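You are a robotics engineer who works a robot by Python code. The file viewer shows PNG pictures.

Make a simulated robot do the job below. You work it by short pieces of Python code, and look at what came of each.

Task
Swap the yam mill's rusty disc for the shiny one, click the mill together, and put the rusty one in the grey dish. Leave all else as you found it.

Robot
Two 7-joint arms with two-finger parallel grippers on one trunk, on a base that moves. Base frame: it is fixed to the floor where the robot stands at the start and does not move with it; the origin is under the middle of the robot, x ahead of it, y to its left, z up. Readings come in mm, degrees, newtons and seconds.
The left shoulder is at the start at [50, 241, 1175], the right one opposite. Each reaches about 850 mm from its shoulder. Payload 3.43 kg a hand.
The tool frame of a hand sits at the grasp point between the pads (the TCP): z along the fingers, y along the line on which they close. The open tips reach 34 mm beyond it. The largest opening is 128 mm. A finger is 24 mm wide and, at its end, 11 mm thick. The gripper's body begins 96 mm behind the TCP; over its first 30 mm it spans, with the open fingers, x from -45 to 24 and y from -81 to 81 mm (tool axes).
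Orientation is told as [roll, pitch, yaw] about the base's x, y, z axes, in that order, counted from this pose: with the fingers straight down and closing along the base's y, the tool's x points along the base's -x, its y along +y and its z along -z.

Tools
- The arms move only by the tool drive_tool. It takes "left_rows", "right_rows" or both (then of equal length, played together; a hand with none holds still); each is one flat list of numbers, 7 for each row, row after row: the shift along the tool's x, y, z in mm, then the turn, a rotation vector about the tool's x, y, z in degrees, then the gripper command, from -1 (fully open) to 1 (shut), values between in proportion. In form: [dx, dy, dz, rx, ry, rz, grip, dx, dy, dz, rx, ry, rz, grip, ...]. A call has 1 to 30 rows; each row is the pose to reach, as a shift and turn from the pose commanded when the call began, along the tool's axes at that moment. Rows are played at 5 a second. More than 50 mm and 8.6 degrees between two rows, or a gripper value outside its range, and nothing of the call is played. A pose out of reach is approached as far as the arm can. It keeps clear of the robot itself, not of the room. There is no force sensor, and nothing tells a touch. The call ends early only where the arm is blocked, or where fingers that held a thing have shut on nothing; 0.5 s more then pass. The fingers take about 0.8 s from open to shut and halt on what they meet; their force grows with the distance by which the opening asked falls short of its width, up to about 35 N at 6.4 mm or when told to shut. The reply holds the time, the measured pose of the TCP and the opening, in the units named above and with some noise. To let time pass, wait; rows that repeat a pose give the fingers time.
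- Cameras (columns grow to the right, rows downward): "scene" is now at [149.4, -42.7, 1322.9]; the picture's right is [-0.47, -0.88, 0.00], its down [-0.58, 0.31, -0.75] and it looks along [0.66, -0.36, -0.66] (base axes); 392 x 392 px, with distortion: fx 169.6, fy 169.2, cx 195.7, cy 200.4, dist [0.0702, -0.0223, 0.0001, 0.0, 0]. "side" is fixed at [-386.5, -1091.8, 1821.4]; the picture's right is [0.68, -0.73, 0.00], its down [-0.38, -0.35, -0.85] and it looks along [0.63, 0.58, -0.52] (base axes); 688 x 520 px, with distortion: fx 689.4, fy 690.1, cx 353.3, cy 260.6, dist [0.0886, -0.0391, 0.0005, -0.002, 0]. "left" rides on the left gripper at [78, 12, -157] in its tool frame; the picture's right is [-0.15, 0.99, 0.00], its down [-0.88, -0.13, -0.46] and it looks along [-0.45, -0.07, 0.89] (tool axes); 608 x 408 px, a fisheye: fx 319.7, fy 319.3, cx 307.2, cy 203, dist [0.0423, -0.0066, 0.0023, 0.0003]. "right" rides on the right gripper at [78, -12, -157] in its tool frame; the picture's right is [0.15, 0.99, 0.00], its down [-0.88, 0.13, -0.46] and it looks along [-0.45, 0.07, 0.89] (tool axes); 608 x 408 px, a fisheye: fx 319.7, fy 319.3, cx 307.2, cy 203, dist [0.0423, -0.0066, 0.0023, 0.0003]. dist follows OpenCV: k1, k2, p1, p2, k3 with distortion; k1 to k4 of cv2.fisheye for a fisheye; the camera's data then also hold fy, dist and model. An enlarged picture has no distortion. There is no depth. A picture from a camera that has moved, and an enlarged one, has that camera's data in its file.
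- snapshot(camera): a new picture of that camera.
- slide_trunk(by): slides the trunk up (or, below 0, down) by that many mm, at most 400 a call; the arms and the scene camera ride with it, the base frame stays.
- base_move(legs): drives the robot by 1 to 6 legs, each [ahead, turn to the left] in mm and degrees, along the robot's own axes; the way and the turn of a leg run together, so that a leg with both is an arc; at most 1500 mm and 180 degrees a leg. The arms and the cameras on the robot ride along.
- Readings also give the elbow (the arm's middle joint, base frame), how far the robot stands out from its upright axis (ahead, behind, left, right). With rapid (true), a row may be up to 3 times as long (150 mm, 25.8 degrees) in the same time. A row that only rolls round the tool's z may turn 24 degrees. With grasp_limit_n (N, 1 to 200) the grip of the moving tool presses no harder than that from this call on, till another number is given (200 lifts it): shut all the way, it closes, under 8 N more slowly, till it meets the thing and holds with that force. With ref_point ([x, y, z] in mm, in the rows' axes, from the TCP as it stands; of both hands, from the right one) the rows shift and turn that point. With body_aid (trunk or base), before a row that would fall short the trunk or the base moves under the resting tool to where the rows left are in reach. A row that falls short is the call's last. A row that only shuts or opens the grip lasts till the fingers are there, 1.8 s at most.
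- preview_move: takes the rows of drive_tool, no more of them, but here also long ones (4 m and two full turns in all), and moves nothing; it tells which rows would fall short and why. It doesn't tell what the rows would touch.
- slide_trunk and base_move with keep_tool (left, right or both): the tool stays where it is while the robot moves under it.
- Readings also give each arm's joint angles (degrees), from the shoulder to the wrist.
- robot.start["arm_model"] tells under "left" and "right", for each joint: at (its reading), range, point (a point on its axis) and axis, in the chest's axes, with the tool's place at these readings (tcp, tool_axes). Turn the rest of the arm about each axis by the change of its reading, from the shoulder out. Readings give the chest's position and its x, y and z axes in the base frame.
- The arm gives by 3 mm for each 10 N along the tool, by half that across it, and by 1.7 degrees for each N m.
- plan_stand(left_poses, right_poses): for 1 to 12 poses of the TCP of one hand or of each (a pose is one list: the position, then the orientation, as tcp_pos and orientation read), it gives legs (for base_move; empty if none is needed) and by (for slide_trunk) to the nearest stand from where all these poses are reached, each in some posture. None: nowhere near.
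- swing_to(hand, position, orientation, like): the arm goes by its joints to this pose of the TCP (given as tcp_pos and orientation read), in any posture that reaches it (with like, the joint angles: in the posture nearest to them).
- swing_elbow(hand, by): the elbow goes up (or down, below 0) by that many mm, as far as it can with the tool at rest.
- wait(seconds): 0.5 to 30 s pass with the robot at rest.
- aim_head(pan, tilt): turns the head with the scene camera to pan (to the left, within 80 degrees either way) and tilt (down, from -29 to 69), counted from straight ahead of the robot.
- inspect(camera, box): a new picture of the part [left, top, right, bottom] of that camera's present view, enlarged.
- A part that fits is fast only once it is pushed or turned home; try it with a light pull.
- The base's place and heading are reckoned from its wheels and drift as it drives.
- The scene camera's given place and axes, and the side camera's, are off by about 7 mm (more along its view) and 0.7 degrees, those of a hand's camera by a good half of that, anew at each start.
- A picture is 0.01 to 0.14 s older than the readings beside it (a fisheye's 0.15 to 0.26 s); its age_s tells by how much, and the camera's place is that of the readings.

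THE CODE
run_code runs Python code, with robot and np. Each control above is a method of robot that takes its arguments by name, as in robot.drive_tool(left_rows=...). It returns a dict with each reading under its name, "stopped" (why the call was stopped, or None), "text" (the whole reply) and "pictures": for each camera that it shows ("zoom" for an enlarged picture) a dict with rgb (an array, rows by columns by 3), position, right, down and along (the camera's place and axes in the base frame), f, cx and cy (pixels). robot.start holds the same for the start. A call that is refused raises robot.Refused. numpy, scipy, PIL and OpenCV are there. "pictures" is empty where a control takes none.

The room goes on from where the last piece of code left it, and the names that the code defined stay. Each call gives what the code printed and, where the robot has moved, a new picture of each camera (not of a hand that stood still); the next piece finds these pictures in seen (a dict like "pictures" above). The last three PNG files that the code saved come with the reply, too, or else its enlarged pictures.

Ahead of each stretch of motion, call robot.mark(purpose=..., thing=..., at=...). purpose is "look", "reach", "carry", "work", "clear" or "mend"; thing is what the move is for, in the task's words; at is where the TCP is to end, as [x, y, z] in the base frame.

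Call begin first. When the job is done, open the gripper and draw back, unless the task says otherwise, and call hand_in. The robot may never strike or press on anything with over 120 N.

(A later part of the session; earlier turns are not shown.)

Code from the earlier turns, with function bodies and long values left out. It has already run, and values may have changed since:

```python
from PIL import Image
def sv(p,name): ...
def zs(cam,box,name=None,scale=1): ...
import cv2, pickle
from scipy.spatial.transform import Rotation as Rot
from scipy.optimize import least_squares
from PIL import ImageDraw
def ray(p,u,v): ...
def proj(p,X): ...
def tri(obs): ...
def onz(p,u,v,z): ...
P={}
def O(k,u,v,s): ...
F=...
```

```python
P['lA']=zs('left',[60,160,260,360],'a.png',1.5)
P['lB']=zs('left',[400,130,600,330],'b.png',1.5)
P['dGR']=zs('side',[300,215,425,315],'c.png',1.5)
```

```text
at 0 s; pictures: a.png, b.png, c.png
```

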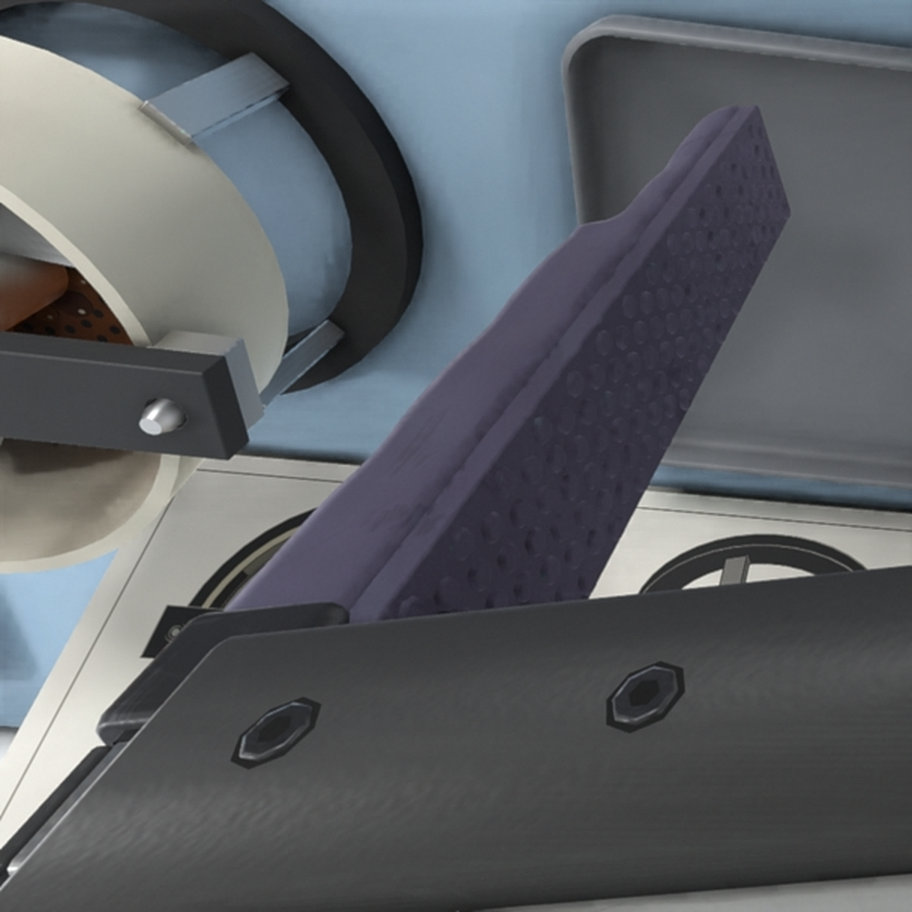

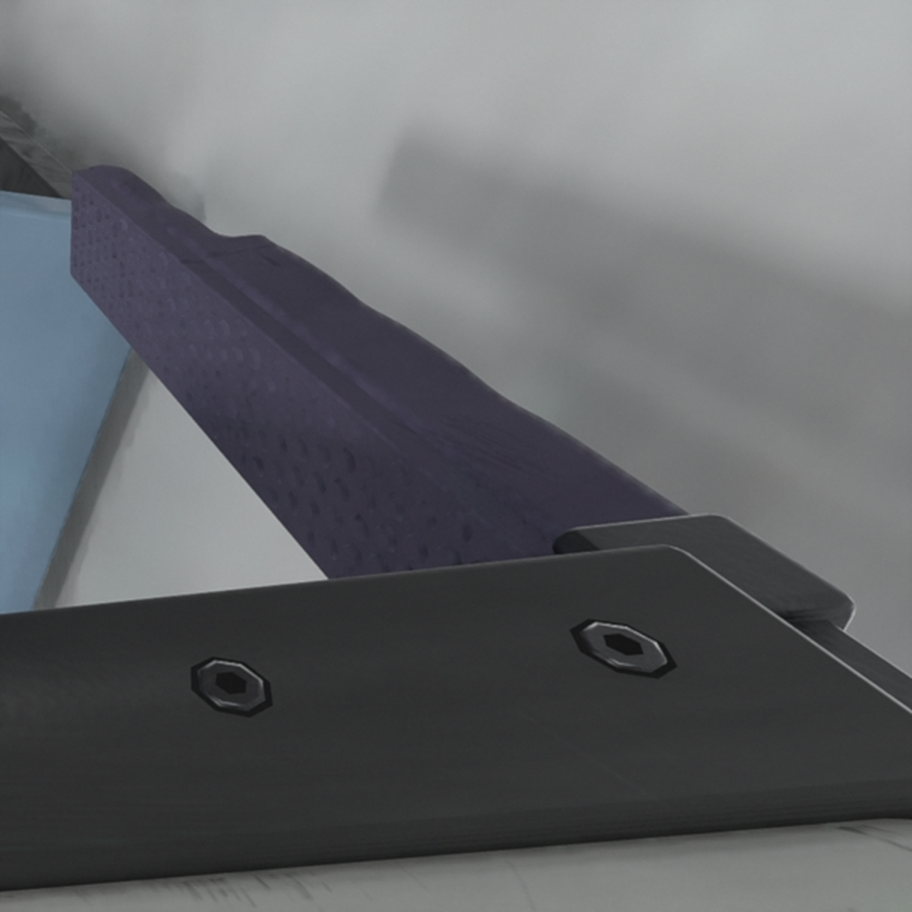

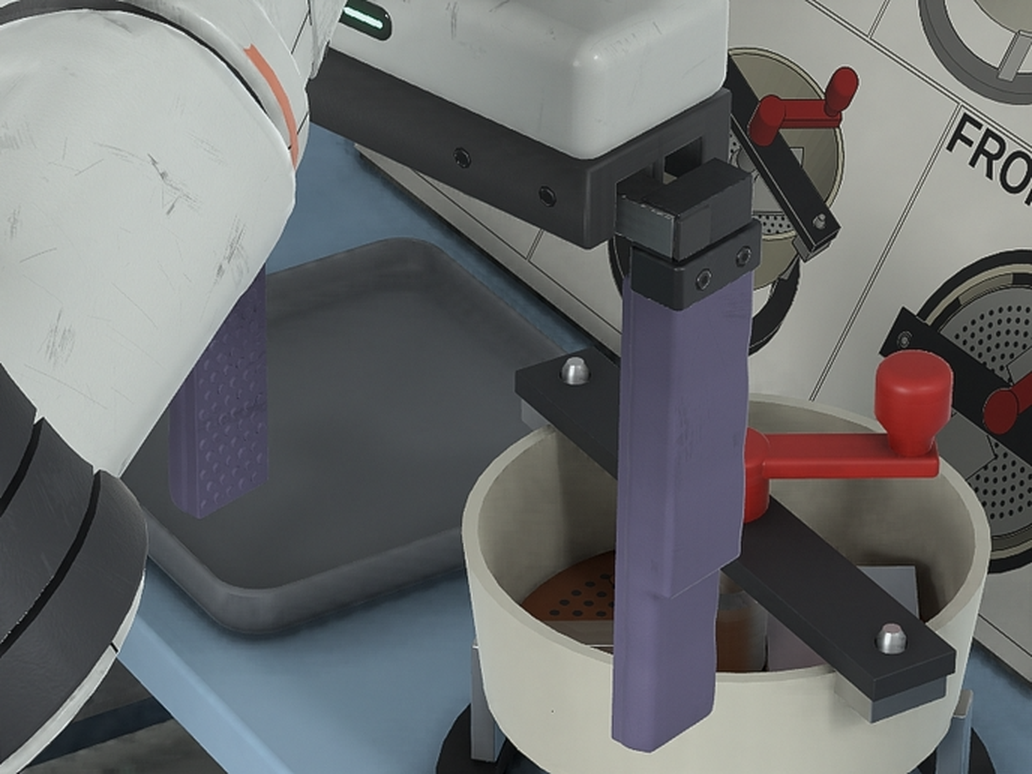

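```python
for i in range(3):
    r=robot.snapshot(camera='right'); print(r.keys()); print(r['text']); print({k:v for k,v in r['pictures']['right'].items() if k!='rgb'})
r=robot.preview_move(right_rows=[0,0,1,0,0,0,-1]); print(r)
print([m for m in dir(robot) if not m.startswith('_')])
```

```text
dict_keys(['stopped', 'text', 'taken', 'pictures'])
taken
{'position': array([ 283.6, -406.7, 1320.5]), 'right': array([-0.15,  0.99,  0.  ]), 'down': array([0.88, 0.13, 0.46]), 'along': array([ 0.45,  0.07, -0.89]), 'f': 319.7, 'cx': 307.2, 'cy': 203.0, 'fy': 319.3, 'dist': array([ 0.04, -0.01,  0.  ,  0.  ]), 'model': 'fisheye', 'age_s': 0.207}
dict_keys(['stopped', 'text', 'taken', 'pictures'])
taken
{'position': array([ 283.6, -406.7, 1320.5]), 'right': array([-0.15,  0.99,  0.  ]), 'down': array([0.88, 0.13, 0.46]), 'along': array([ 0.45,  0.07, -0.89]), 'f': 319.7, 'cx': 307.2, 'cy': 203.0, 'fy': 319.3, 'dist': array([ 0.04, -0.01,  0.  ,  0.  ]), 'model': 'fisheye', 'age_s': 0.207}
dict_keys(['stopped', 'text', 'taken', 'pictures'])
taken
{'position': array([ 283.6, -406.7, 1320.5]), 'right': array([-0.15,  0.99,  0.  ]), 'down': array([0.88, 0.13, 0.46]), 'along': array([ 0.45,  0.07, -0.89]), 'f': 319.7, 'cx': 307.2, 'cy': 203.0, 'fy': 319.3, 'dist': array([ 0.04, -0.01,  0.  ,  0.  ]), 'model': 'fisheye', 'age_s': 0.207}
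{'stopped': None, 'text': 'every row is in reach', 'every row is in reach': '', 'pictures': {}}
['Refused', 'start']
at 0 s; pictures: scene, side
```

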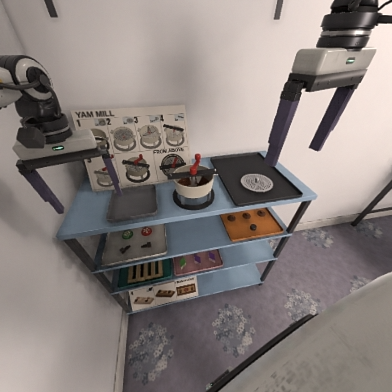

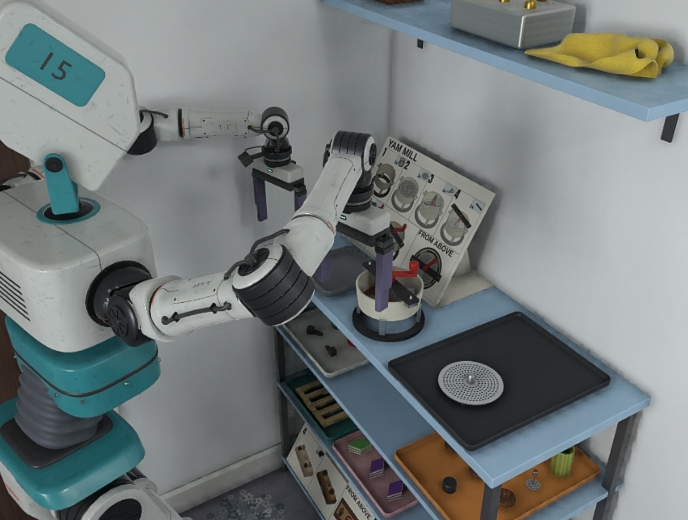

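```python
R0=np.diag([-1.,1,-1])
def Rof(o): return Rot.from_euler('xyz',o,degrees=True).as_matrix()@R0
def oof(R): return Rot.from_matrix(R@R0).as_euler('xyz',degrees=True)
def Rcam(p):
    M=np.stack([p['right'],p['down'],p['along']],1); U,_,V=np.linalg.svd(M); return U@V
def nomcam(h):
    s=1 if h=='left' else -1
    t=np.array([78,12*s,-157.])
    a=np.array([-0.4514,-0.0675*s,0.8897]);a/=np.linalg.norm(a)
    r=np.cross(a,[0,0,1.]);r/=np.linalg.norm(r); 
    if r[1]<0:r=-r
    return np.stack([r,np.cross(a,r),a],1),t
print(nomcam('right')[0].T)
st=robot.start
EP={'L0':('left',Rof([0,0,0.07]),np.array([586.3,48.7,1034.2])),'R0':('right',Rof([0.08,0,0.03]),np.array([361.4,-395.8,1162.4]))}
PC={}  # picture -> camera id / epoch
for k in P: PC[k]={'l':'L0','r':'R0','s':'scene','d':'side'}[k[0]]
OBS=[] # (pic,u,v,name,epoch or None,sigma px)
def A(k,s,name,u,v,ep=None,sg=1.0): OBS.append((k,(u+.5)/s-.5,(v+.5)/s-.5,name,ep,sg))
for k,ep,sy,pts in [('rA','R0','-',[(723,156),(725,269),(286,674),(666,713)]),('rB','R0','+',[(145,130),(113,226),(556,677),(251,645)]),
   ('lA','L0','-',[(758,106),(791,211),(276,733),(645,696)]),('lB','L0','+',[(73,172),(70,273),(624,648),(231,686)])]:
    for n,(u,v) in zip(['tp','tm','so','si'],pts): A(k,1.5,n+sy,u,v,ep,1.5)
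for n,uv in {'so+':(481,329),'si+':(557,319),'si-':(726,295),'so-':(790,287),'tm-':(421,804),'tp-':(489,832),'fm+':(227,408),'fp+':(278,419)}.items(): A('sR',2.5,n,*uv,'R0',0.7)
for n,uv in {'so+':(206,514),'si+':(323,490),'si-':(584,436),'so-':(684,415),'tp+':(447,899),'tm+':(449,858)}.items(): A('sL',2.5,n,*uv,'L0',0.7)
for n,uv in {'so+':(185,260),'si+':(246,286),'si-':(396,352),'so-':(460,380),'tp+':(228,694),'tm+':(290,665),'fp-':(588,448),'fm-':(626,432)}.items(): A('dGL',1.5,n,*uv,'L0')
for n,uv in {'si-':(462,157),'so-':(547,196),'tp+':(199,517),'tm+':(268,482),'fp-':(703,279),'fm-':(744,256)}.items(): A('dGR',1.5,n,*uv,'R0')
inv={id(v):k for k,v in P.items()}
for n,o in F.items():
    for p,u,v in o: OBS.append((inv[id(p)],u,v,n,None,1.0 if 'leg' not in n else 2))
A('d0d',1.5,'peg',509,316)
A('rB',1.5,'tp+',877,607,'L0',3) if False else None
def toolpt(n,g):
    s=1 if n[2]=='+' else -1
    return {'tp':[g[0],s*g[9],g[1]],'tm':[-g[0],s*g[9],g[1]],'so':[g[2],s*g[3],g[5]],'si':[g[2],s*g[4],g[5]],'fp':[g[6],s*g[7],g[8]],'fm':[-g[6],s*g[7],g[8]]}[n[:2]]
G0=np.array([11.5,34,20,58,32,-105,7,84,-88,64.]); GS=np.array([1,0.7,20,20,20,20,20,20,20,0.3])
CAL={}
def campose(k,C,E):
    c=PC[k];p=P[k]
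    if c in('scene','side'):
        R=Rcam(p);t=p['position'];d=C[c]
        return R@Rot.from_rotvec(np.radians(d[3:])).as_matrix(), t+R@d[:3]
    h=EP[c][0];Rt,tt=E[c];Rn,tn=nomcam(h);d=C[h]
    return Rt@Rn@Rot.from_rotvec(np.radians(d[3:])).as_matrix(), tt+Rt@(tn+Rn@d[:3])
def BA(extra=None,verbose=True):
    names=sorted({o[3] for o in OBS if o[4] is None}); eps=list(EP)
    X0={n:tri([(P[o[0]],o[1],o[2]) for o in OBS if o[3]==n])[0] for n in names}
    cams=['scene','side','left','right']
    x0=np.concatenate([np.zeros(24+6*len(eps)),G0]+[X0[n] for n in names])
    def unpack(x):
        C={c:x[6*i:6*i+6] for i,c in enumerate(cams)}
        E={};j=24
        for e in eps:
            d=x[j:j+6];j+=6;E[e]=(Rot.from_rotvec(np.radians(d[3:])).as_matrix()@EP[e][1],EP[e][2]+d[:3])
        g=x[j:j+10];j+=10
        return C,E,g,{n:x[j+3*i:j+3*i+3] for i,n in enumerate(names)}
    def res(x):
        C,E,g,X=unpack(x);r=[];cp={k:campose(k,C,E) for k in {o[0] for o in OBS}}
        for k,u,v,n,ep,sg in OBS:
            W=X[n] if ep is None else E[ep][1]+E[ep][0]@np.array(toolpt(n,g))
            R,t=cp[k];c=R.T@(W-t);p=P[k]
            r+=[(p['cx']+p['f']*c[0]/c[2]-u)/sg,(p['cy']+p['f']*c[1]/c[2]-v)/sg]
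        for c in cams:
            s=1 if c in('scene','side') else 0.55
            r+=list(C[c]/(s*np.array([4,4,7,.45,.45,.45])))
        r+=list((x[24:24+6*len(eps)].reshape(-1,6)/np.array([.6,.6,.6,.08,.08,.08])).ravel())
        r+=list((g-G0)/GS)
        if extra: r+=extra(X)
        return np.array(r)
    s=least_squares(res,x0,loss='soft_l1',f_scale=2)
    C,E,g,X=unpack(s.x);CAL.update(C=C,E=E,g=g,X=X)
    cov=np.linalg.inv(s.jac.T@s.jac);sd=np.sqrt(np.diag(cov))
    if verbose:
        for i,c in enumerate(cams): print(c,C[c],sd[6*i:6*i+6])
        for e in eps: print(e,E[e][1],oof(E[e][0]))
        print('g',g);j=34+6*len(eps)
        for i,n in enumerate(names): print(n,X[n],sd[j+3*i:j+3*i+3])
        rr=res(s.x)[:2*len(OBS)].reshape(-1,2);print('rms',np.sqrt((rr**2).mean()))
        for o,e in zip(OBS,rr):
            if np.abs(e).max()>2: print('  big',o[0],o[3],e)
    return X
def ex(X):
    z=[X[n][2] for n in('barLn','barLf','barRn','barRf')]
    return [(X['pinL'][2]-X['pinR'][2])/.2]+[(a-np.mean(z))/.3 for a in z]+list(((X['pinL']+X['pinR'])/2-X['hub'])[:2]/.5)
X=BA(ex)
```

```text
[[ 0.15  0.99 -0.  ]
 [-0.88  0.13 -0.46]
 [-0.45  0.07  0.89]]
scene [-3.09  7.11  2.99 -0.54 -0.63  0.05] [0.97 1.15 0.95 0.13 0.09 0.07]
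side [-1.51 -1.6   1.22 -0.23  0.19 -0.05] [1.91 2.07 3.36 0.08 0.08 0.11]
left [-6.98 -0.17 11.3  -0.01 -0.29 -0.18] [0.2  0.51 0.77 0.14 0.09 0.08]
right [ 1.36 -2.78 -0.96  0.03  0.18  0.06] [0.18 0.51 0.79 0.12 0.07 0.08]
L0 [ 586.12   48.69 1034.66] [ 0.01 -0.03  0.07]
R0 [ 361.61 -395.92 1162.03] [0.08 0.04 0.01]
g [  11.38   33.6    23.28   53.36   29.25 -105.31    6.58   82.47  -89.71   64.66]
barLf [ 657.74 -187.71  977.58] [0.79 0.62 1.08]
barLn [ 632.09 -178.17  976.86] [0.95 0.77 1.11]
barRf [ 606.1  -366.7   977.49] [0.83 0.69 1.11]
barRn [ 579.6  -359.33  977.59] [0.79 0.66 1.1 ]
hub [ 617.94 -273.26  999.22] [0.78 0.69 1.11]
knob [ 654.19 -310.56 1023.67] [0.97 0.72 1.19]
legLn_b [ 577.44 -212.06  879.76] [1.32 1.59 2.14]
legRn_b [ 557.01 -314.25  879.84] [1.9  1.26 2.43]
peg [ 555.95 -543.25  903.64] [0.93 0.95 1.29]
pinL [ 641.19 -194.34  983.5 ] [0.77 0.61 1.07]
pinR [ 595.15 -352.15  983.47] [0.78 0.66 1.08]
rms 1.0955947307382239
  big sL tm+ [ 0.28 -2.27]
  big s0 hub [ 0.36 -2.13]
  big l0 barLn [-3.98 10.73]
  big s0 barLn [-3.52  1.66]
at 0 s; pictures: none, as the robot has not moved
```

```python
OBS[:]=[o for o in OBS if not(o[0]=='l0' and o[3]=='barLn')]
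X=BA(ex)
def cor(p,cam):
    d=CAL['C'][cam];R=Rcam(p);t=p['position']+R@d[:3];R=R@Rot.from_rotvec(np.radians(d[3:])).as_matrix()
    q=dict(p);q.update(position=t,right=R[:,0],down=R[:,1],along=R[:,2]);return q
def Q(k):
    R,t=campose(k,CAL['C'],CAL['E']);q=dict(P[k]);q.update(position=t,right=R[:,0],down=R[:,1],along=R[:,2]);return q
def ortho(q,z,x0,x1,y0,y1,s=2,grid=50):
    xs=np.arange(x1,x0,-1/s);ys=np.arange(y1,y0,-1/s)
    XX,YY=np.meshgrid(xs,ys,indexing='ij');uv=proj(q,np.stack([XX.ravel(),YY.ravel(),np.full(XX.size,z)],1)).reshape(*XX.shape,2).astype(np.float32)
    im=Image.fromarray(cv2.remap(q['rgb'],uv[...,0],uv[...,1],cv2.INTER_CUBIC));d=ImageDraw.Draw(im)
    if grid:
        for x in range(int(np.ceil(x0/grid)*grid),int(x1),grid): d.line([(0,(x1-x)*s),(im.width,(x1-x)*s)],fill=(255,255,0));d.text((2,(x1-x)*s),str(x),fill=(255,255,0))
        for y in range(int(np.ceil(y0/grid)*grid),int(y1),grid): d.line([((y1-y)*s,0),((y1-y)*s,im.height)],fill=(255,255,0));d.text(((y1-y)*s+2,2),str(y),fill=(255,255,0))
    return im
P['sW']=zs('scene',[50,95,325,260]);PC['sW']='scene'
P['dW']=zs('side',[300,230,660,500]);PC['dW']='side'
ortho(Q('sW'),872,350,950,-800,300,1).save('a.png')
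ortho(Q('dW'),872,350,950,-800,300,1).save('b.png')
```

```text
scene [-2.85  7.62  3.08 -0.46 -0.64  0.03] [0.96 1.15 0.95 0.13 0.09 0.07]
side [-1.65 -1.13  2.74 -0.2   0.19 -0.12] [1.91 2.04 3.37 0.08 0.08 0.11]
left [-7.01 -0.29 11.35 -0.03 -0.27 -0.17] [0.2  0.51 0.78 0.14 0.09 0.08]
right [ 1.35 -2.93 -0.9  -0.02  0.18  0.05] [0.18 0.51 0.79 0.12 0.07 0.08]
L0 [ 586.14   48.71 1034.58] [ 0.01 -0.02  0.07]
R0 [ 361.59 -395.94 1162.13] [0.07 0.03 0.01]
g [  11.38   33.56   23.38   53.33   29.24 -105.27    6.57   82.3   -89.64   64.61]
barLf [ 657.56 -187.39  978.11] [0.8  0.62 1.08]
barLn [ 630.9  -179.92  978.38] [0.89 0.66 1.1 ]
barRf [ 605.81 -366.7   978.3 ] [0.83 0.69 1.1 ]
barRn [ 579.34 -359.36  978.39] [0.78 0.66 1.1 ]
hub [ 617.96 -273.17  999.05] [0.78 0.69 1.1 ]
knob [ 654.   -310.49 1024.17] [0.97 0.72 1.18]
legLn_b [ 577.59 -212.07  879.65] [1.32 1.58 2.14]
legRn_b [ 557.07 -314.3   880.42] [1.9  1.26 2.43]
peg [ 555.99 -543.07  904.39] [0.93 0.95 1.29]
pinL [ 641.18 -194.13  983.69] [0.76 0.61 1.06]
pinR [ 595.31 -352.06  983.71] [0.78 0.66 1.07]
rms 0.39372230540244346
  big sL tm+ [ 0.12 -2.28]
at 0 s; pictures: a.png, b.png
```

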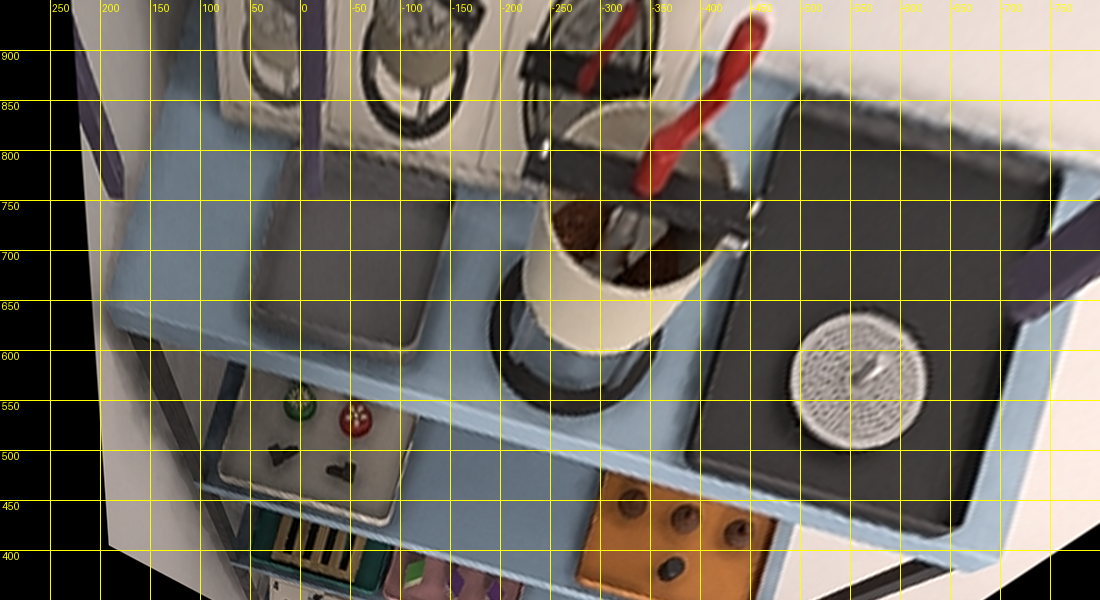

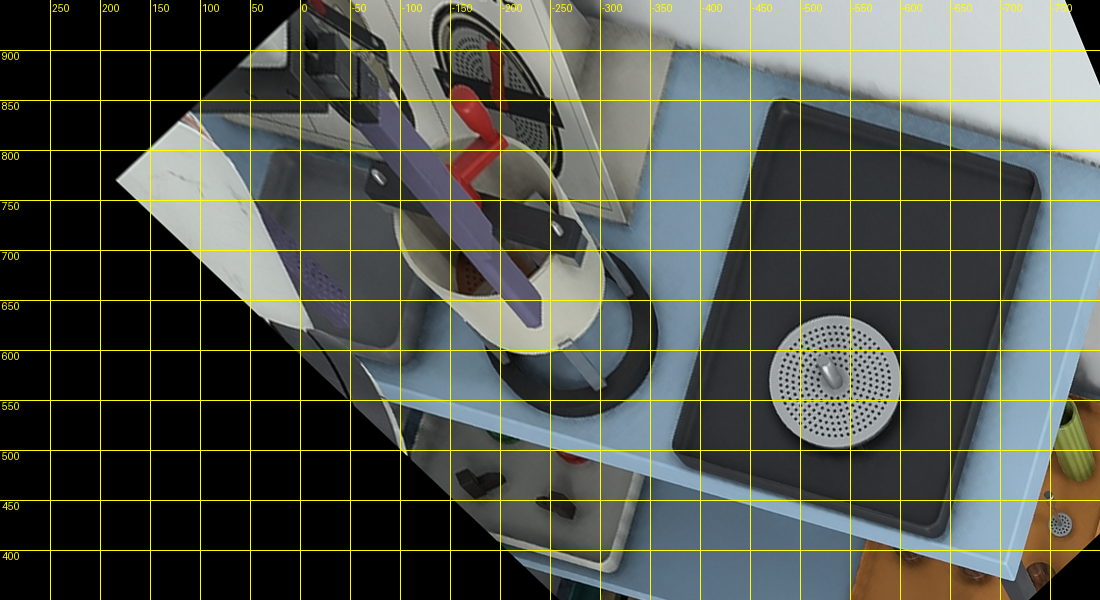

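```python
M=np.array([618.2,-273.1])
def U(k,s,u,v): return (Q(k),(u+.5)/s-.5,(v+.5)/s-.5)
def fitcirc(obs,z0,c0,fixc=False,fixz=False):
    def res(x):
        c=c0 if fixc else x[:2]; z=z0 if fixz else x[2]
        return [np.linalg.norm(onz(p,u,v,z)[:2]-c)-x[3] for p,u,v in obs]
    s=least_squares(res,[c0[0],c0[1],z0,30.]);return s.x,np.round(s.fun,1)
def axd(o,c):
    # distance of ray to vertical axis, and z of closest approach
    t,d=ray(*o);l=np.dot(c-t[:2],d[:2])/np.dot(d[:2],d[:2]);W=t+l*d
    return round(float(np.cross(d[:2]/np.linalg.norm(d[:2]),W[:2]-c)),2),round(W[2],1)
print('rim out',fitcirc([U('s0',2.5,*a) for a in[(480,595),(300,572),(172,485),(785,425),(700,540),(440,246),(650,272)]]+[U('d0',1.5,*a) for a in[(187,275),(743,285),(500,434),(300,405),(550,134)]]+[U('r0',1.5,*a) for a in[(500,441),(816,690)]],970,M))
print('rim in',fitcirc([U('s0',2.5,*a) for a in[(480,582),(300,558),(188,480),(770,420),(440,257)]]+[U('d0',1.5,*a) for a in[(203,275),(729,285),(500,423),(300,395)]]+[U('r0',1.5,*a) for a in[(500,458),(796,690)]],970,M))
print('rusty disc',fitcirc([U('s0',2.5,*a) for a in[(235,517),(290,459),(620,432),(680,470),(710,508)]]+[U('d0',1.5,*a) for a in[(250,347),(300,310),(345,294)]]+[U('r0',1.5,*a) for a in[(715,550),(690,640),(620,708)]]+[U('l0',1.5,*a) for a in[(180,280),(205,370),(245,425)]],920,M,True))
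print('shiny',fitcirc([U('s0d',2.5,*a) for a in[(249,460),(430,356),(724,520),(560,628),(330,566),(620,404)]]+[U('d0d',1.5,*a) for a in[(209,362),(460,196),(795,420),(550,589)]]+[U('r0d',1.5,*a) for a in[(716,500),(430,746),(450,177),(130,627)]],885,np.array([556,-543.])))
print('crank hub',[axd(U('s0',2.5,*a),M) for a in[(419,320),(520,320),(420,372),(520,372)]])
print('shaft',[axd(U('s0',2.5,*a),M) for a in[(435,450),(508,445)]])
print('rotor hub',[axd(U('s0',2.5,*a),M) for a in[(419,478),(524,478)]])
print('rotor hub top',fitcirc([U('s0',2.5,*a) for a in[(419,474),(524,474),(472,501)]]+[U('l0',1.5,*a) for a in[(288,407),(320,390),(370,413)]]+[U('r0',1.5,*a) for a in[(465,608),(516,645),(415,632)]],945,M,True))
print('peg',[axd(U('d0d',1.5,*a),np.array([556,-543.1])) for a in[(470,345),(542,345)]],[axd(U('s0d',2.5,*a),np.array([556,-543.1])) for a in[(462,455),(520,462)]])
for n,o in {'armEndBotR':[U('s0',2.5,571,210),U('d0',1.5,687,216)],'armEndTopR':[U('s0',2.5,573,192),U('d0',1.5,688,198)],
 'blFarTopOut':[U('s0',2.5,599,433),U('d0',1.5,667,360)],
 'blN1':[U('s0',2.5,531,537),U('r0',1.5,464,549)],'blN2':[U('s0',2.5,531,537),U('r0',1.5,527,596)],'blN3':[U('s0',2.5,531,537),U('l0',1.5,300,347)],'blN4':[U('r0',1.5,527,596),U('l0',1.5,300,347)],'blN5':[U('s0',2.5,396,563),U('r0',1.5,688,514)],
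 'blF1':[U('s0',2.5,548,529),U('r0',1.5,368,562)],
 'foot':[U('s0d',2.5,428,639),U('d0d',1.5,430,605)],
 'ear':[U('s0',2.5,846,412),U('d0',1.5,618,476)],
 'barbot':[U('s0',2.5,857,380),U('d0',1.5,620,453)],
 }.items(): print(n,*tri(o))
```

```text
rim out (array([ 618.38, -273.11,  969.52,   76.58]), array([-0.9, -0.1, -0.1, -0.3,  0.2, -0.8,  0.2, -0.6, -0.3,  0. ,  1.8,  1. , -0.6,  0.3]))
rim in (array([ 618.16, -273.17,  969.19,   71.86]), array([-1.4, -0.2,  0.5,  0.6, -0.9, -0.3,  0.7, -0.9,  2.2, -0.9,  0.6]))
rusty disc (array([   618.2 , -12834.03,    924.92,     65.03]), array([-1.2, -0.2,  1.6,  0.1, -1. , -0.1,  0. , -0.6,  0.5,  1.6,  0.7, -1. , -0.6, -0. ]))
shiny (array([ 556.02, -543.08,  884.17,   64.99]), array([-0.3,  0.2,  0.2,  0.8, -0.9, -0.9,  0.2,  0.4, -0.2,  0.4, -0. ,  0.6, -0.6,  0.1]))
crank hub [(11.59, np.float64(993.6)), (-12.26, np.float64(993.1)), (11.8, np.float64(979.2)), (-12.19, np.float64(978.7))]
shaft [(8.81, np.float64(956.6)), (-9.14, np.float64(957.7))]
rotor hub [(13.0, np.float64(948.5)), (-13.03, np.float64(947.9))]
rotor hub top (array([  618.2 , 21808.31,   950.66,    12.77]), array([ 0.3,  0.5,  0.8, -0.1, -0.2, -0.4, -0.4, -0. , -0.5]))
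peg [(7.87, np.float64(894.3)), (-7.79, np.float64(897.4))] [(7.11, np.float64(891.8)), (-8.41, np.float64(893.6))]
armEndBotR [ 654.46 -320.71  992.04] [0.3, 0.3]
armEndTopR [ 654.06 -320.85  997.65] [0.7, 0.7]
blFarTopOut [ 644.27 -320.82  940.5 ] [8.8, 8.8]
blN1 [ 594.24 -276.97  944.07] [0.1, 0.1]
blN2 [ 584.65 -268.28  959.69] [6.1, 6.1]
blN3 [ 595.76 -277.8   942.66] [0.1, 0.1]
blN4 [ 593.77 -263.34  954.77] [2.3, 2.3]
blN5 [ 569.93 -233.18  961.72] [5.9, 5.9]
blF1 [ 615.7  -293.3   927.12] [0.1, 0.1]
foot [ 550.59 -537.7   825.16] [6.3, 6.3]
ear [ 581.   -357.88  962.26] [0.0, 0.0]
barbot [ 579.54 -359.37  971.49] [0.3, 0.3]
at 0 s; pictures: none, as the robot has not moved
```

```python
TH=np.radians(-16.2);EA=np.array([np.cos(TH),np.sin(TH)]);EB=np.array([-np.sin(TH),np.cos(TH)])
def ab(W): return np.array([W[:2]@EA,W[:2]@EB,W[2]])
def xy(a,b,z): return np.array([*(a*EA+b*EB),z])
D=np.array([556,-543.1])
for o in [U('s0d',2.5,428,639),U('s0d',2.5,450,636),U('d0d',1.5,430,605),U('r0d',1.5,661,303)]:
    W=onz(*o,875);d=W[:2]-D;print('foot',W,np.hypot(*d),np.degrees(np.arctan2(d[1],d[0])))
sc=cor(st['pictures']['scene'],'scene');sd=cor(st['pictures']['side'],'side')
for uv in[(128,320),(124,385)]: print('wall',ab(onz(sc,*uv,0)))
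for uv in[(170,512),(280,470)]: print('wall',ab(onz(sd,*uv,0)))
print('card top R',ab(tri([(sc,185,104),(sd,495,193)])[0]),'card top L',ab(tri([(sc,70,108),(sd,389,136)])[0]))
print(ab(np.array([*M,0])),ab(np.array([*D,0])))
P['dT']=zs('side',[375,320,490,405],'a.png',1.5);PC['dT']='side'
P['rT']=zs('right',[230,150,330,250],'b.png',1.5);PC['rT']='R0'
P['rBase']=zs('right',[330,0,608,120],'c.png',1.5);PC['rBase']='R0'
```

```text
foot [ 517.02 -491.09  875.  ] 64.99737408925802 126.84706053670143
foot [ 515.19 -497.16  875.  ] 61.443138684536756 131.61503832236116
foot [ 495.6 -567.2  875. ] 65.0320262289245 -158.2441052295836
foot [ 518.09 -491.96  875.  ] 63.65667803891052 126.55226143876597
wall [558.68 372.65   0.  ]
wall [276.19 364.74   0.  ]
wall [199.61 392.14   0.  ]
wall [564.44 363.22   0.  ]
card top R [ 934.45 -110.73 1137.22] card top L [ 923.05  305.69 1139.17]
[669.85 -89.78   0.  ] [ 685.44 -366.42    0.  ]
at 0 s; pictures: a.png, b.png, c.png
```

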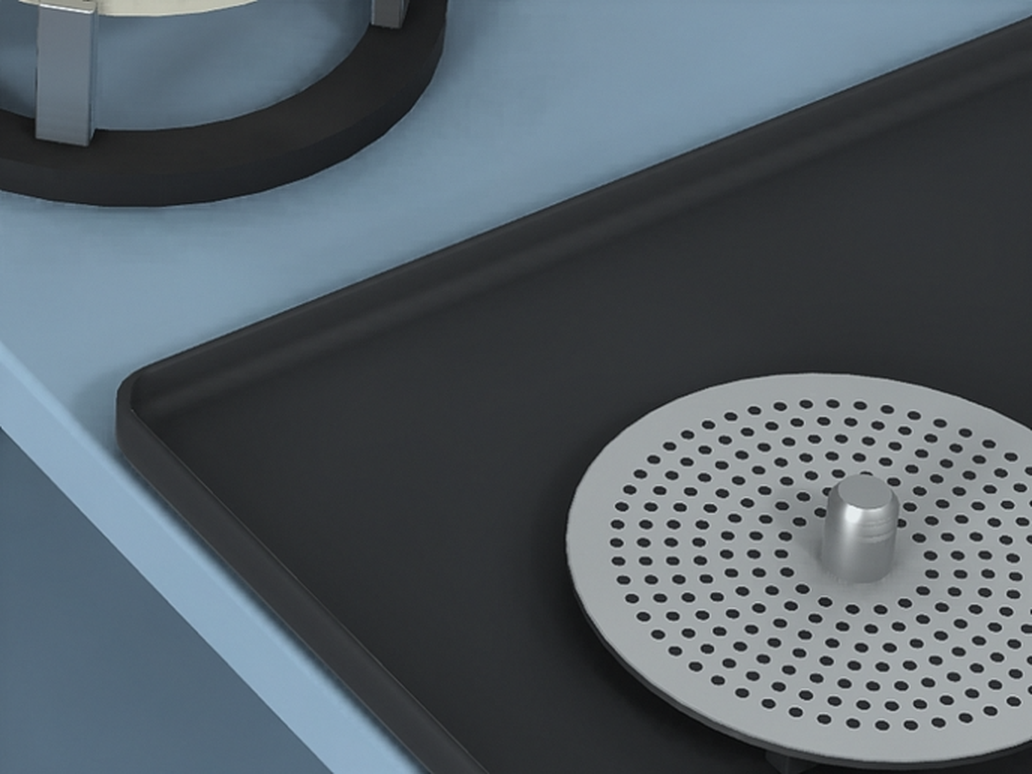

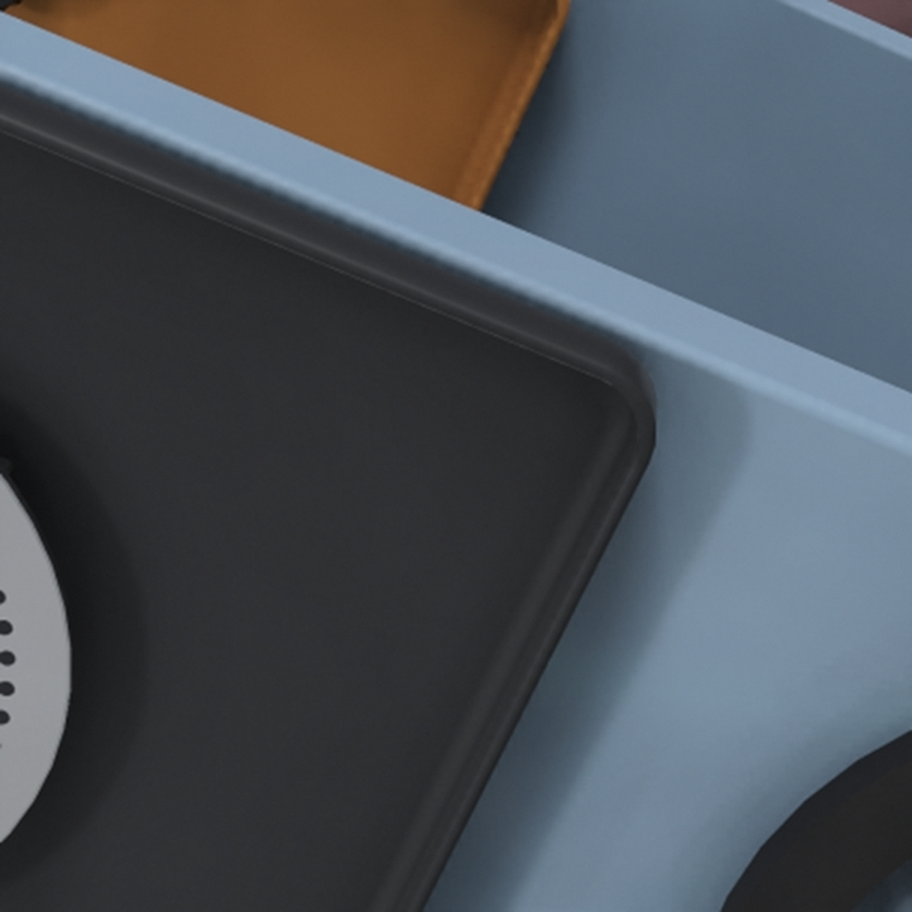

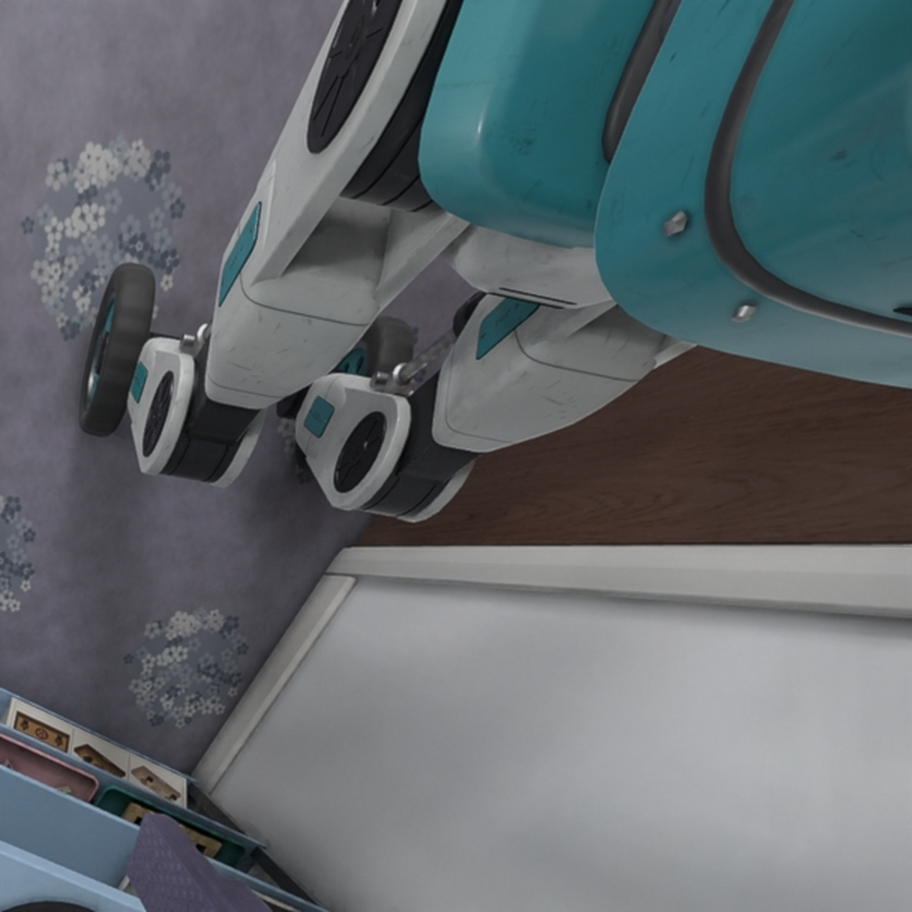

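```python
print('bracket R',ab(tri([(sc,277,20),(sd,667,140)])[0]),'bracket L',ab(tri([(sc,57,17),(sd,420,47)])[0]))
def ona(p,u,v,a):
    o,d=ray(p,u,v);return o+d*(a-o[:2]@EA)/(d[:2]@EA)
print('bracket top',ab(ona(sd,671,117,965)))
for z in(1450,1500,1550,1600):print(z,ab(onz(sd,648,120,z)))
print('frame right',ab(onz(sc,355,225,0)),ab(onz(sc,391,208,0)))
def orthoab(q,z,a0,a1,b0,b1,s=2,grid=20,gain=1):
    AA,BB=np.meshgrid(np.arange(a1,a0,-1/s),np.arange(b1,b0,-1/s),indexing='ij')
    W=AA.ravel()[:,None]*EA+BB.ravel()[:,None]*EB
    uv=proj(q,np.c_[W,np.full(AA.size,z)]).reshape(*AA.shape,2).astype(np.float32)
    im=Image.fromarray(np.clip(cv2.remap(q['rgb'],uv[...,0],uv[...,1],cv2.INTER_CUBIC)*float(gain),0,255).astype(np.uint8));d=ImageDraw.Draw(im)
    if grid:
        for x in range(int(np.ceil(a0/grid)*grid),int(a1),grid): d.line([(0,(a1-x)*s),(im.width,(a1-x)*s)],fill=(200,200,0));d.text((2,(a1-x)*s),str(x),fill=(255,255,0))
        for y in range(int(np.ceil(b0/grid)*grid),int(b1),grid): d.line([((b1-y)*s,0),((b1-y)*s,im.height)],fill=(200,200,0));d.text(((b1-y)*s+2,2),str(y),fill=(255,255,0))
    return im
orthoab(Q('dW'),877,560,960,-520,-170,2.2,50,2).save('a.png')
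P['lD']=zs('left',[150,135,340,310]);PC['lD']='L0'
orthoab(Q('lD'),880,560,820,20,280,3,50,1.4).save('b.png')
r=robot.plan_stand(left_poses=[[*xy(682,144,925),0,0,74],[*xy(785,-338,912),0,0,74],[*M,1060,0,0,74]],right_poses=[[*M,1050,0,0,-46]]);print(r['text'])
```

```text
bracket R [ 979.03 -460.64 1369.23] bracket L [ 972.66  252.63 1371.23]
bracket top [ 965.   -465.66 1416.16]
1450 [ 839.29 -513.69 1450.  ]
1500 [ 717.2  -599.86 1500.  ]
1550 [ 595.11 -686.02 1550.  ]
1600 [ 473.02 -772.18 1600.  ]
frame right [  926.29 -1697.32     0.  ] [ 1048.06 -2244.5      0.  ]
legs: None
by: None
at 0 s; pictures: scene, side, a.png, b.png
```

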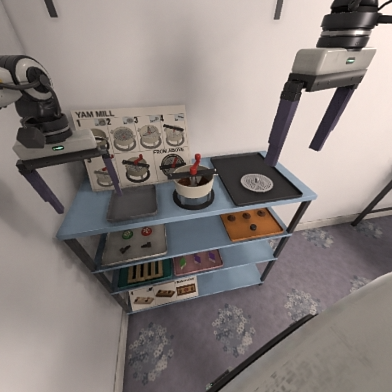

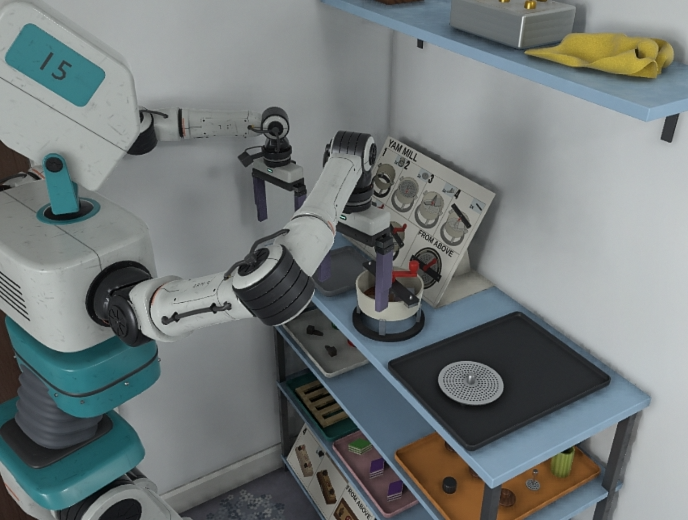

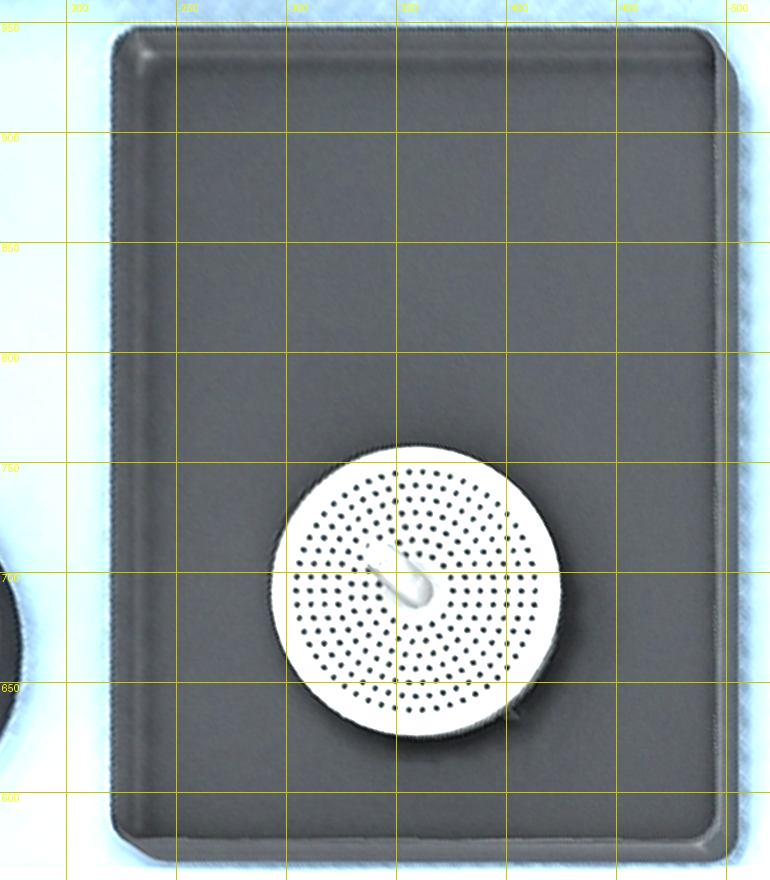

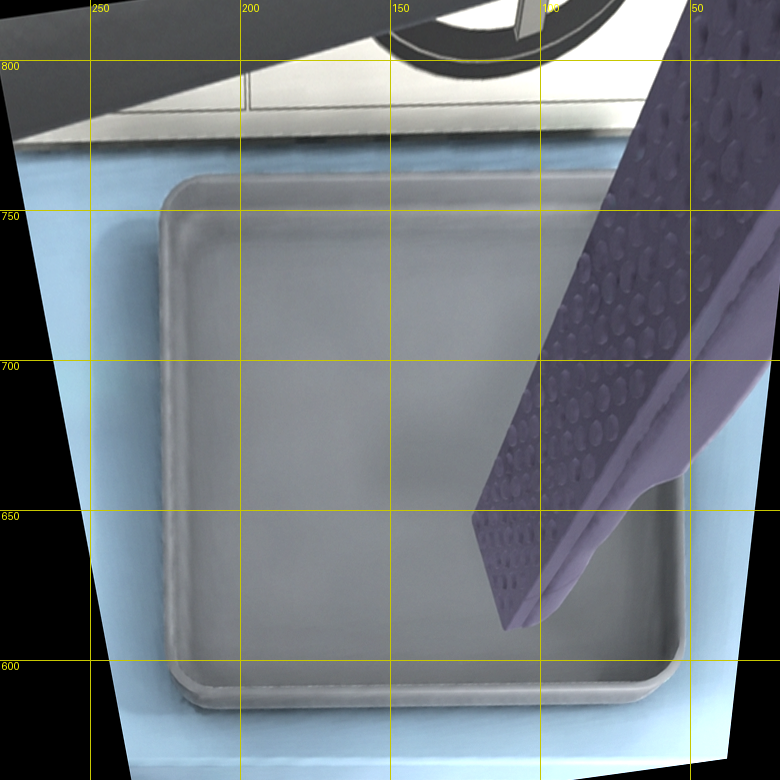

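```python
def endpose(legs,x=0,y=0,h=0):
    for L,t in legs:
        c=L if abs(t)<1e-6 else L*np.sinc(np.radians(t)/2/np.pi)
        x+=c*np.cos(np.radians(h+t/2));y+=c*np.sin(np.radians(h+t/2));h+=t
    return x,y,h
def ps(L,Rr):
    kw={}
    if L: kw['left_poses']=[[*map(float,xy(*p[:3])),0,0,p[3]-16.2] for p in L]
    if Rr: kw['right_poses']=[[*map(float,xy(*p[:3])),0,0,p[3]-16.2] for p in Rr]
    r=robot.plan_stand(**kw);s=r['text'].replace('\n',' ')
    if r['legs'] not in (None,'None'):
        x,y,h=endpose(r['legs']);s+=f' -> ab {ab(np.array([x,y,0]))[:2]} psi {h+16.2:.1f}'
    print(s)
mill=(670,-90,1060,90);crank=(670,-90,1050,-30);dish=(672,140,925,90);shiny=(685,-366,921,90);barp=(785,-338,912,90)
ps([mill,dish,shiny],[crank])
ps([mill,dish],[crank,(685,-366,921,0),(785,-338,912,-90)])
ps([mill,dish,shiny,barp],None)
ps([mill,shiny],[crank])
ps([(850,-200,950,0)],[(850,-300,950,0)])
ps([(780,-200,950,0)],[(780,-300,950,0)])
ps([crank],[(670,-90,1060,-90),(672,140,925,-90),(685,-366,921,-90),(785,-338,912,-90)])
```

```text
legs: None by: None
legs: [[0.0, -33.7], [270.4, 0.0], [0.0, 18.7]] by: 0.0 -> ab [257.89 -81.31] psi 1.2
legs: [[0.0, -68.2], [403.9, 0.0], [0.0, 38.2]] by: 0.0 -> ab [ 248.67 -318.28] psi -13.8
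legs: None by: None
legs: None by: None
legs: [[0.0, -71.6], [474.3, 0.0], [0.0, 71.6]] by: 0.0 -> ab [ 269.33 -390.41] psi 16.2
legs: [[0.0, -33.7], [270.4, 0.0], [0.0, 33.7]] by: 0.0 -> ab [257.89 -81.31] psi 16.2
at 0 s; pictures: scene, side
```

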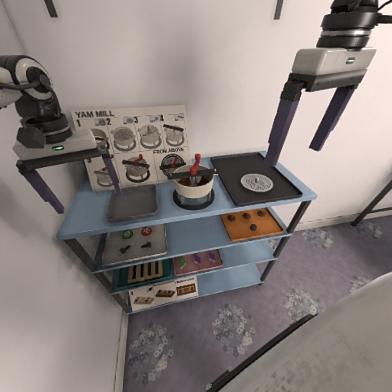

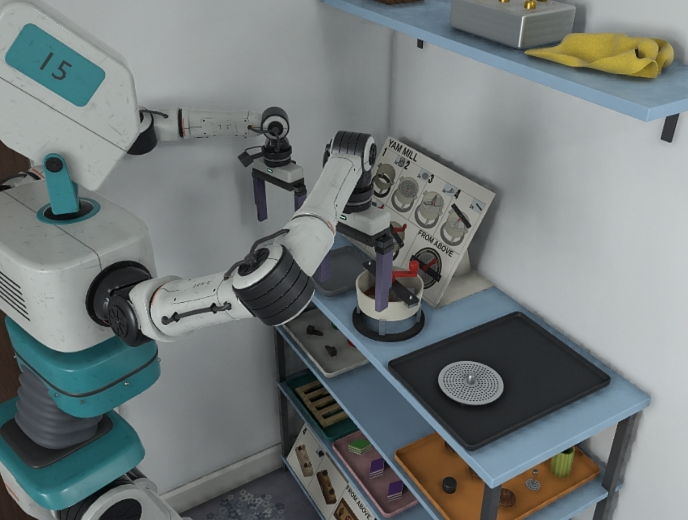

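```python
CMD={'left':(Rof([0,0,0]),np.array([586.2,48.8,1034.5])),'right':(Rof([0,0,0]),np.array([361.5,-396,1162.1]))}
def row(h,R,t,g,base=None):
    Rc,tc=base or CMD[h]
    return [*(Rc.T@(t-tc)),*np.degrees(Rot.from_matrix(Rc.T@R).as_rotvec()),g]
def rel(stand,p):
    a0,b0,psi=stand;c,s=np.cos(np.radians(psi)),np.sin(np.radians(psi));da,db=p[0]-a0,p[1]-b0
    return Rof([0,0,p[3]-psi]),np.array([c*da+s*db,-s*da+c*db,p[2]])
def pv(stand,L,Rr):
    n=max(len(L),len(Rr));L=L+[L[-1]]*(n-len(L));Rr=Rr+[Rr[-1]]*(n-len(Rr))
    try:
        r=robot.preview_move(left_rows=[float(v) for p in L for v in row('left',*rel(stand,p),0.3)],right_rows=[float(v) for p in Rr for v in row('right',*rel(stand,p),0.3)])
        return r['text']
    except robot.Refused as e: return 'REF '+str(e)
for stand in[(260,-270,0),(260,-220,0),(260,-180,-8),(260,-300,8),(260,-150,-15)]:
    Lp=(610,140,1100,90);Rp=(580,-600,1080,-30)
    print(stand)
    print('  R',pv(stand,[Lp],[Rp,(670,-90,1060,-30),(670,-90,1010,-30)]))
    print('  L',pv(stand,[Lp,mill,(670,-90,960,90),mill,(685,-366,1030,90),shiny,(665,-265,940,120),dish,barp],[Rp]))
for stand in[(260,-80,0),(260,-80,16)]:
    Lp=(540,230,1100,0);Rp=(580,-500,1080,-90)
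    print(stand)
    print('  L',pv(stand,[Lp,(670,-90,1060,-30),(670,-90,1010,-30)],[Rp]))
    print('  R',pv(stand,[Lp],[Rp,(670,-90,1060,-90),(670,-90,960,-90),(785,-338,912,-90),(685,-366,921,-90),(672,140,925,-90)]))
```

```text
(260, -270, 0)
  R right hand would fall short: row 2, 3 (row 2: joint 2 at its end (1 is at the shoulder); short by 283.0 mm and 0.0 degrees; no clear posture reaches the last pose from here; it does with the tool turned by [13.0, -8.0, 0.0] degrees about the base axes; with body_aid the robot looks for a place from which the rows are in reach)
  L every row is in reach
(260, -220, 0)
  R right hand would fall short: row 2, 3 (row 2: joint 1, 2 at its end (1 is at the shoulder); short by 235.0 mm and 0.0 degrees; the last pose is in reach with the trunk moved by 50.0 mm; with body_aid the robot looks for a place from which the rows are in reach)
  L left hand would fall short: row 9 (row 9: the arm would meet the robot's body; short by 12.0 mm and 0.0 degrees; no clear posture reaches the last pose from here; it does with the base 100.0 mm ahead and 0.0 to the left; it does with the tool turned by [0.0, -15.0, 0.0] degrees about the base axes; with body_aid the robot looks for a place from which the rows are in reach)
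(260, -180, -8)
  R right hand would fall short: row 2, 3 (row 2: joint 1, 2 at its end (1 is at the shoulder); short by 251.0 mm and 0.0 degrees; the last pose is in reach with the trunk moved by 50.0 mm; with body_aid the robot looks for a place from which the rows are in reach)
  L every row is in reach
(260, -300, 8)
  R right hand would fall short: row 2, 3 (row 2: joint 1, 2 at its end (1 is at the shoulder); short by 262.0 mm and 0.0 degrees; the last pose is in reach with the trunk moved by 50.0 mm; with body_aid the robot looks for a place from which the rows are in reach)
  L every row is in reach
(260, -150, -15)
  R left hand would fall short: row 1, 2, 3 (row 1: joint 6 at its end (1 is at the shoulder); short by 4.0 mm and 1.0 degrees; another posture of the arm reaches the last pose; with body_aid the robot looks for a place from which the rows are in reach)
right hand would fall short: row 2, 3 (row 2: joint 1, 2 at its end (1 is at the shoulder); short by 277.0 mm and 0.0 degrees; the last pose is in reach with the trunk moved by 50.0 mm; with body_aid the robot looks for a place from which the rows are in reach)
  L left hand would fall short: row 1 (row 1: joint 6 at its end (1 is at the shoulder); short by 4.0 mm and 1.0 degrees; another posture of the arm reaches the last pose; with body_aid the robot looks for a place from which the rows are in reach)
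(260, -80, 0)
  L every row is in reach
  R right hand would fall short: row 2, 3, 4, 6 (row 2: joint 1, 2 at its end (1 is at the shoulder); short by 98.0 mm and 0.0 degrees; no clear posture reaches the last pose from here; it does with the tool turned by [15.0, 0.0, 0.0] degrees about the base axes; with body_aid the robot looks for a place from which the rows are in reach)
(260, -80, 16)
  L every row is in reach
  R right hand would fall short: row 6 (row 6: joint 1, 2 at its end (1 is at the shoulder); short by 241.0 mm and 0.0 degrees; another posture of the arm reaches the last pose; with body_aid the robot looks for a place from which the rows are in reach)
at 0 s; pictures: scene, side
```

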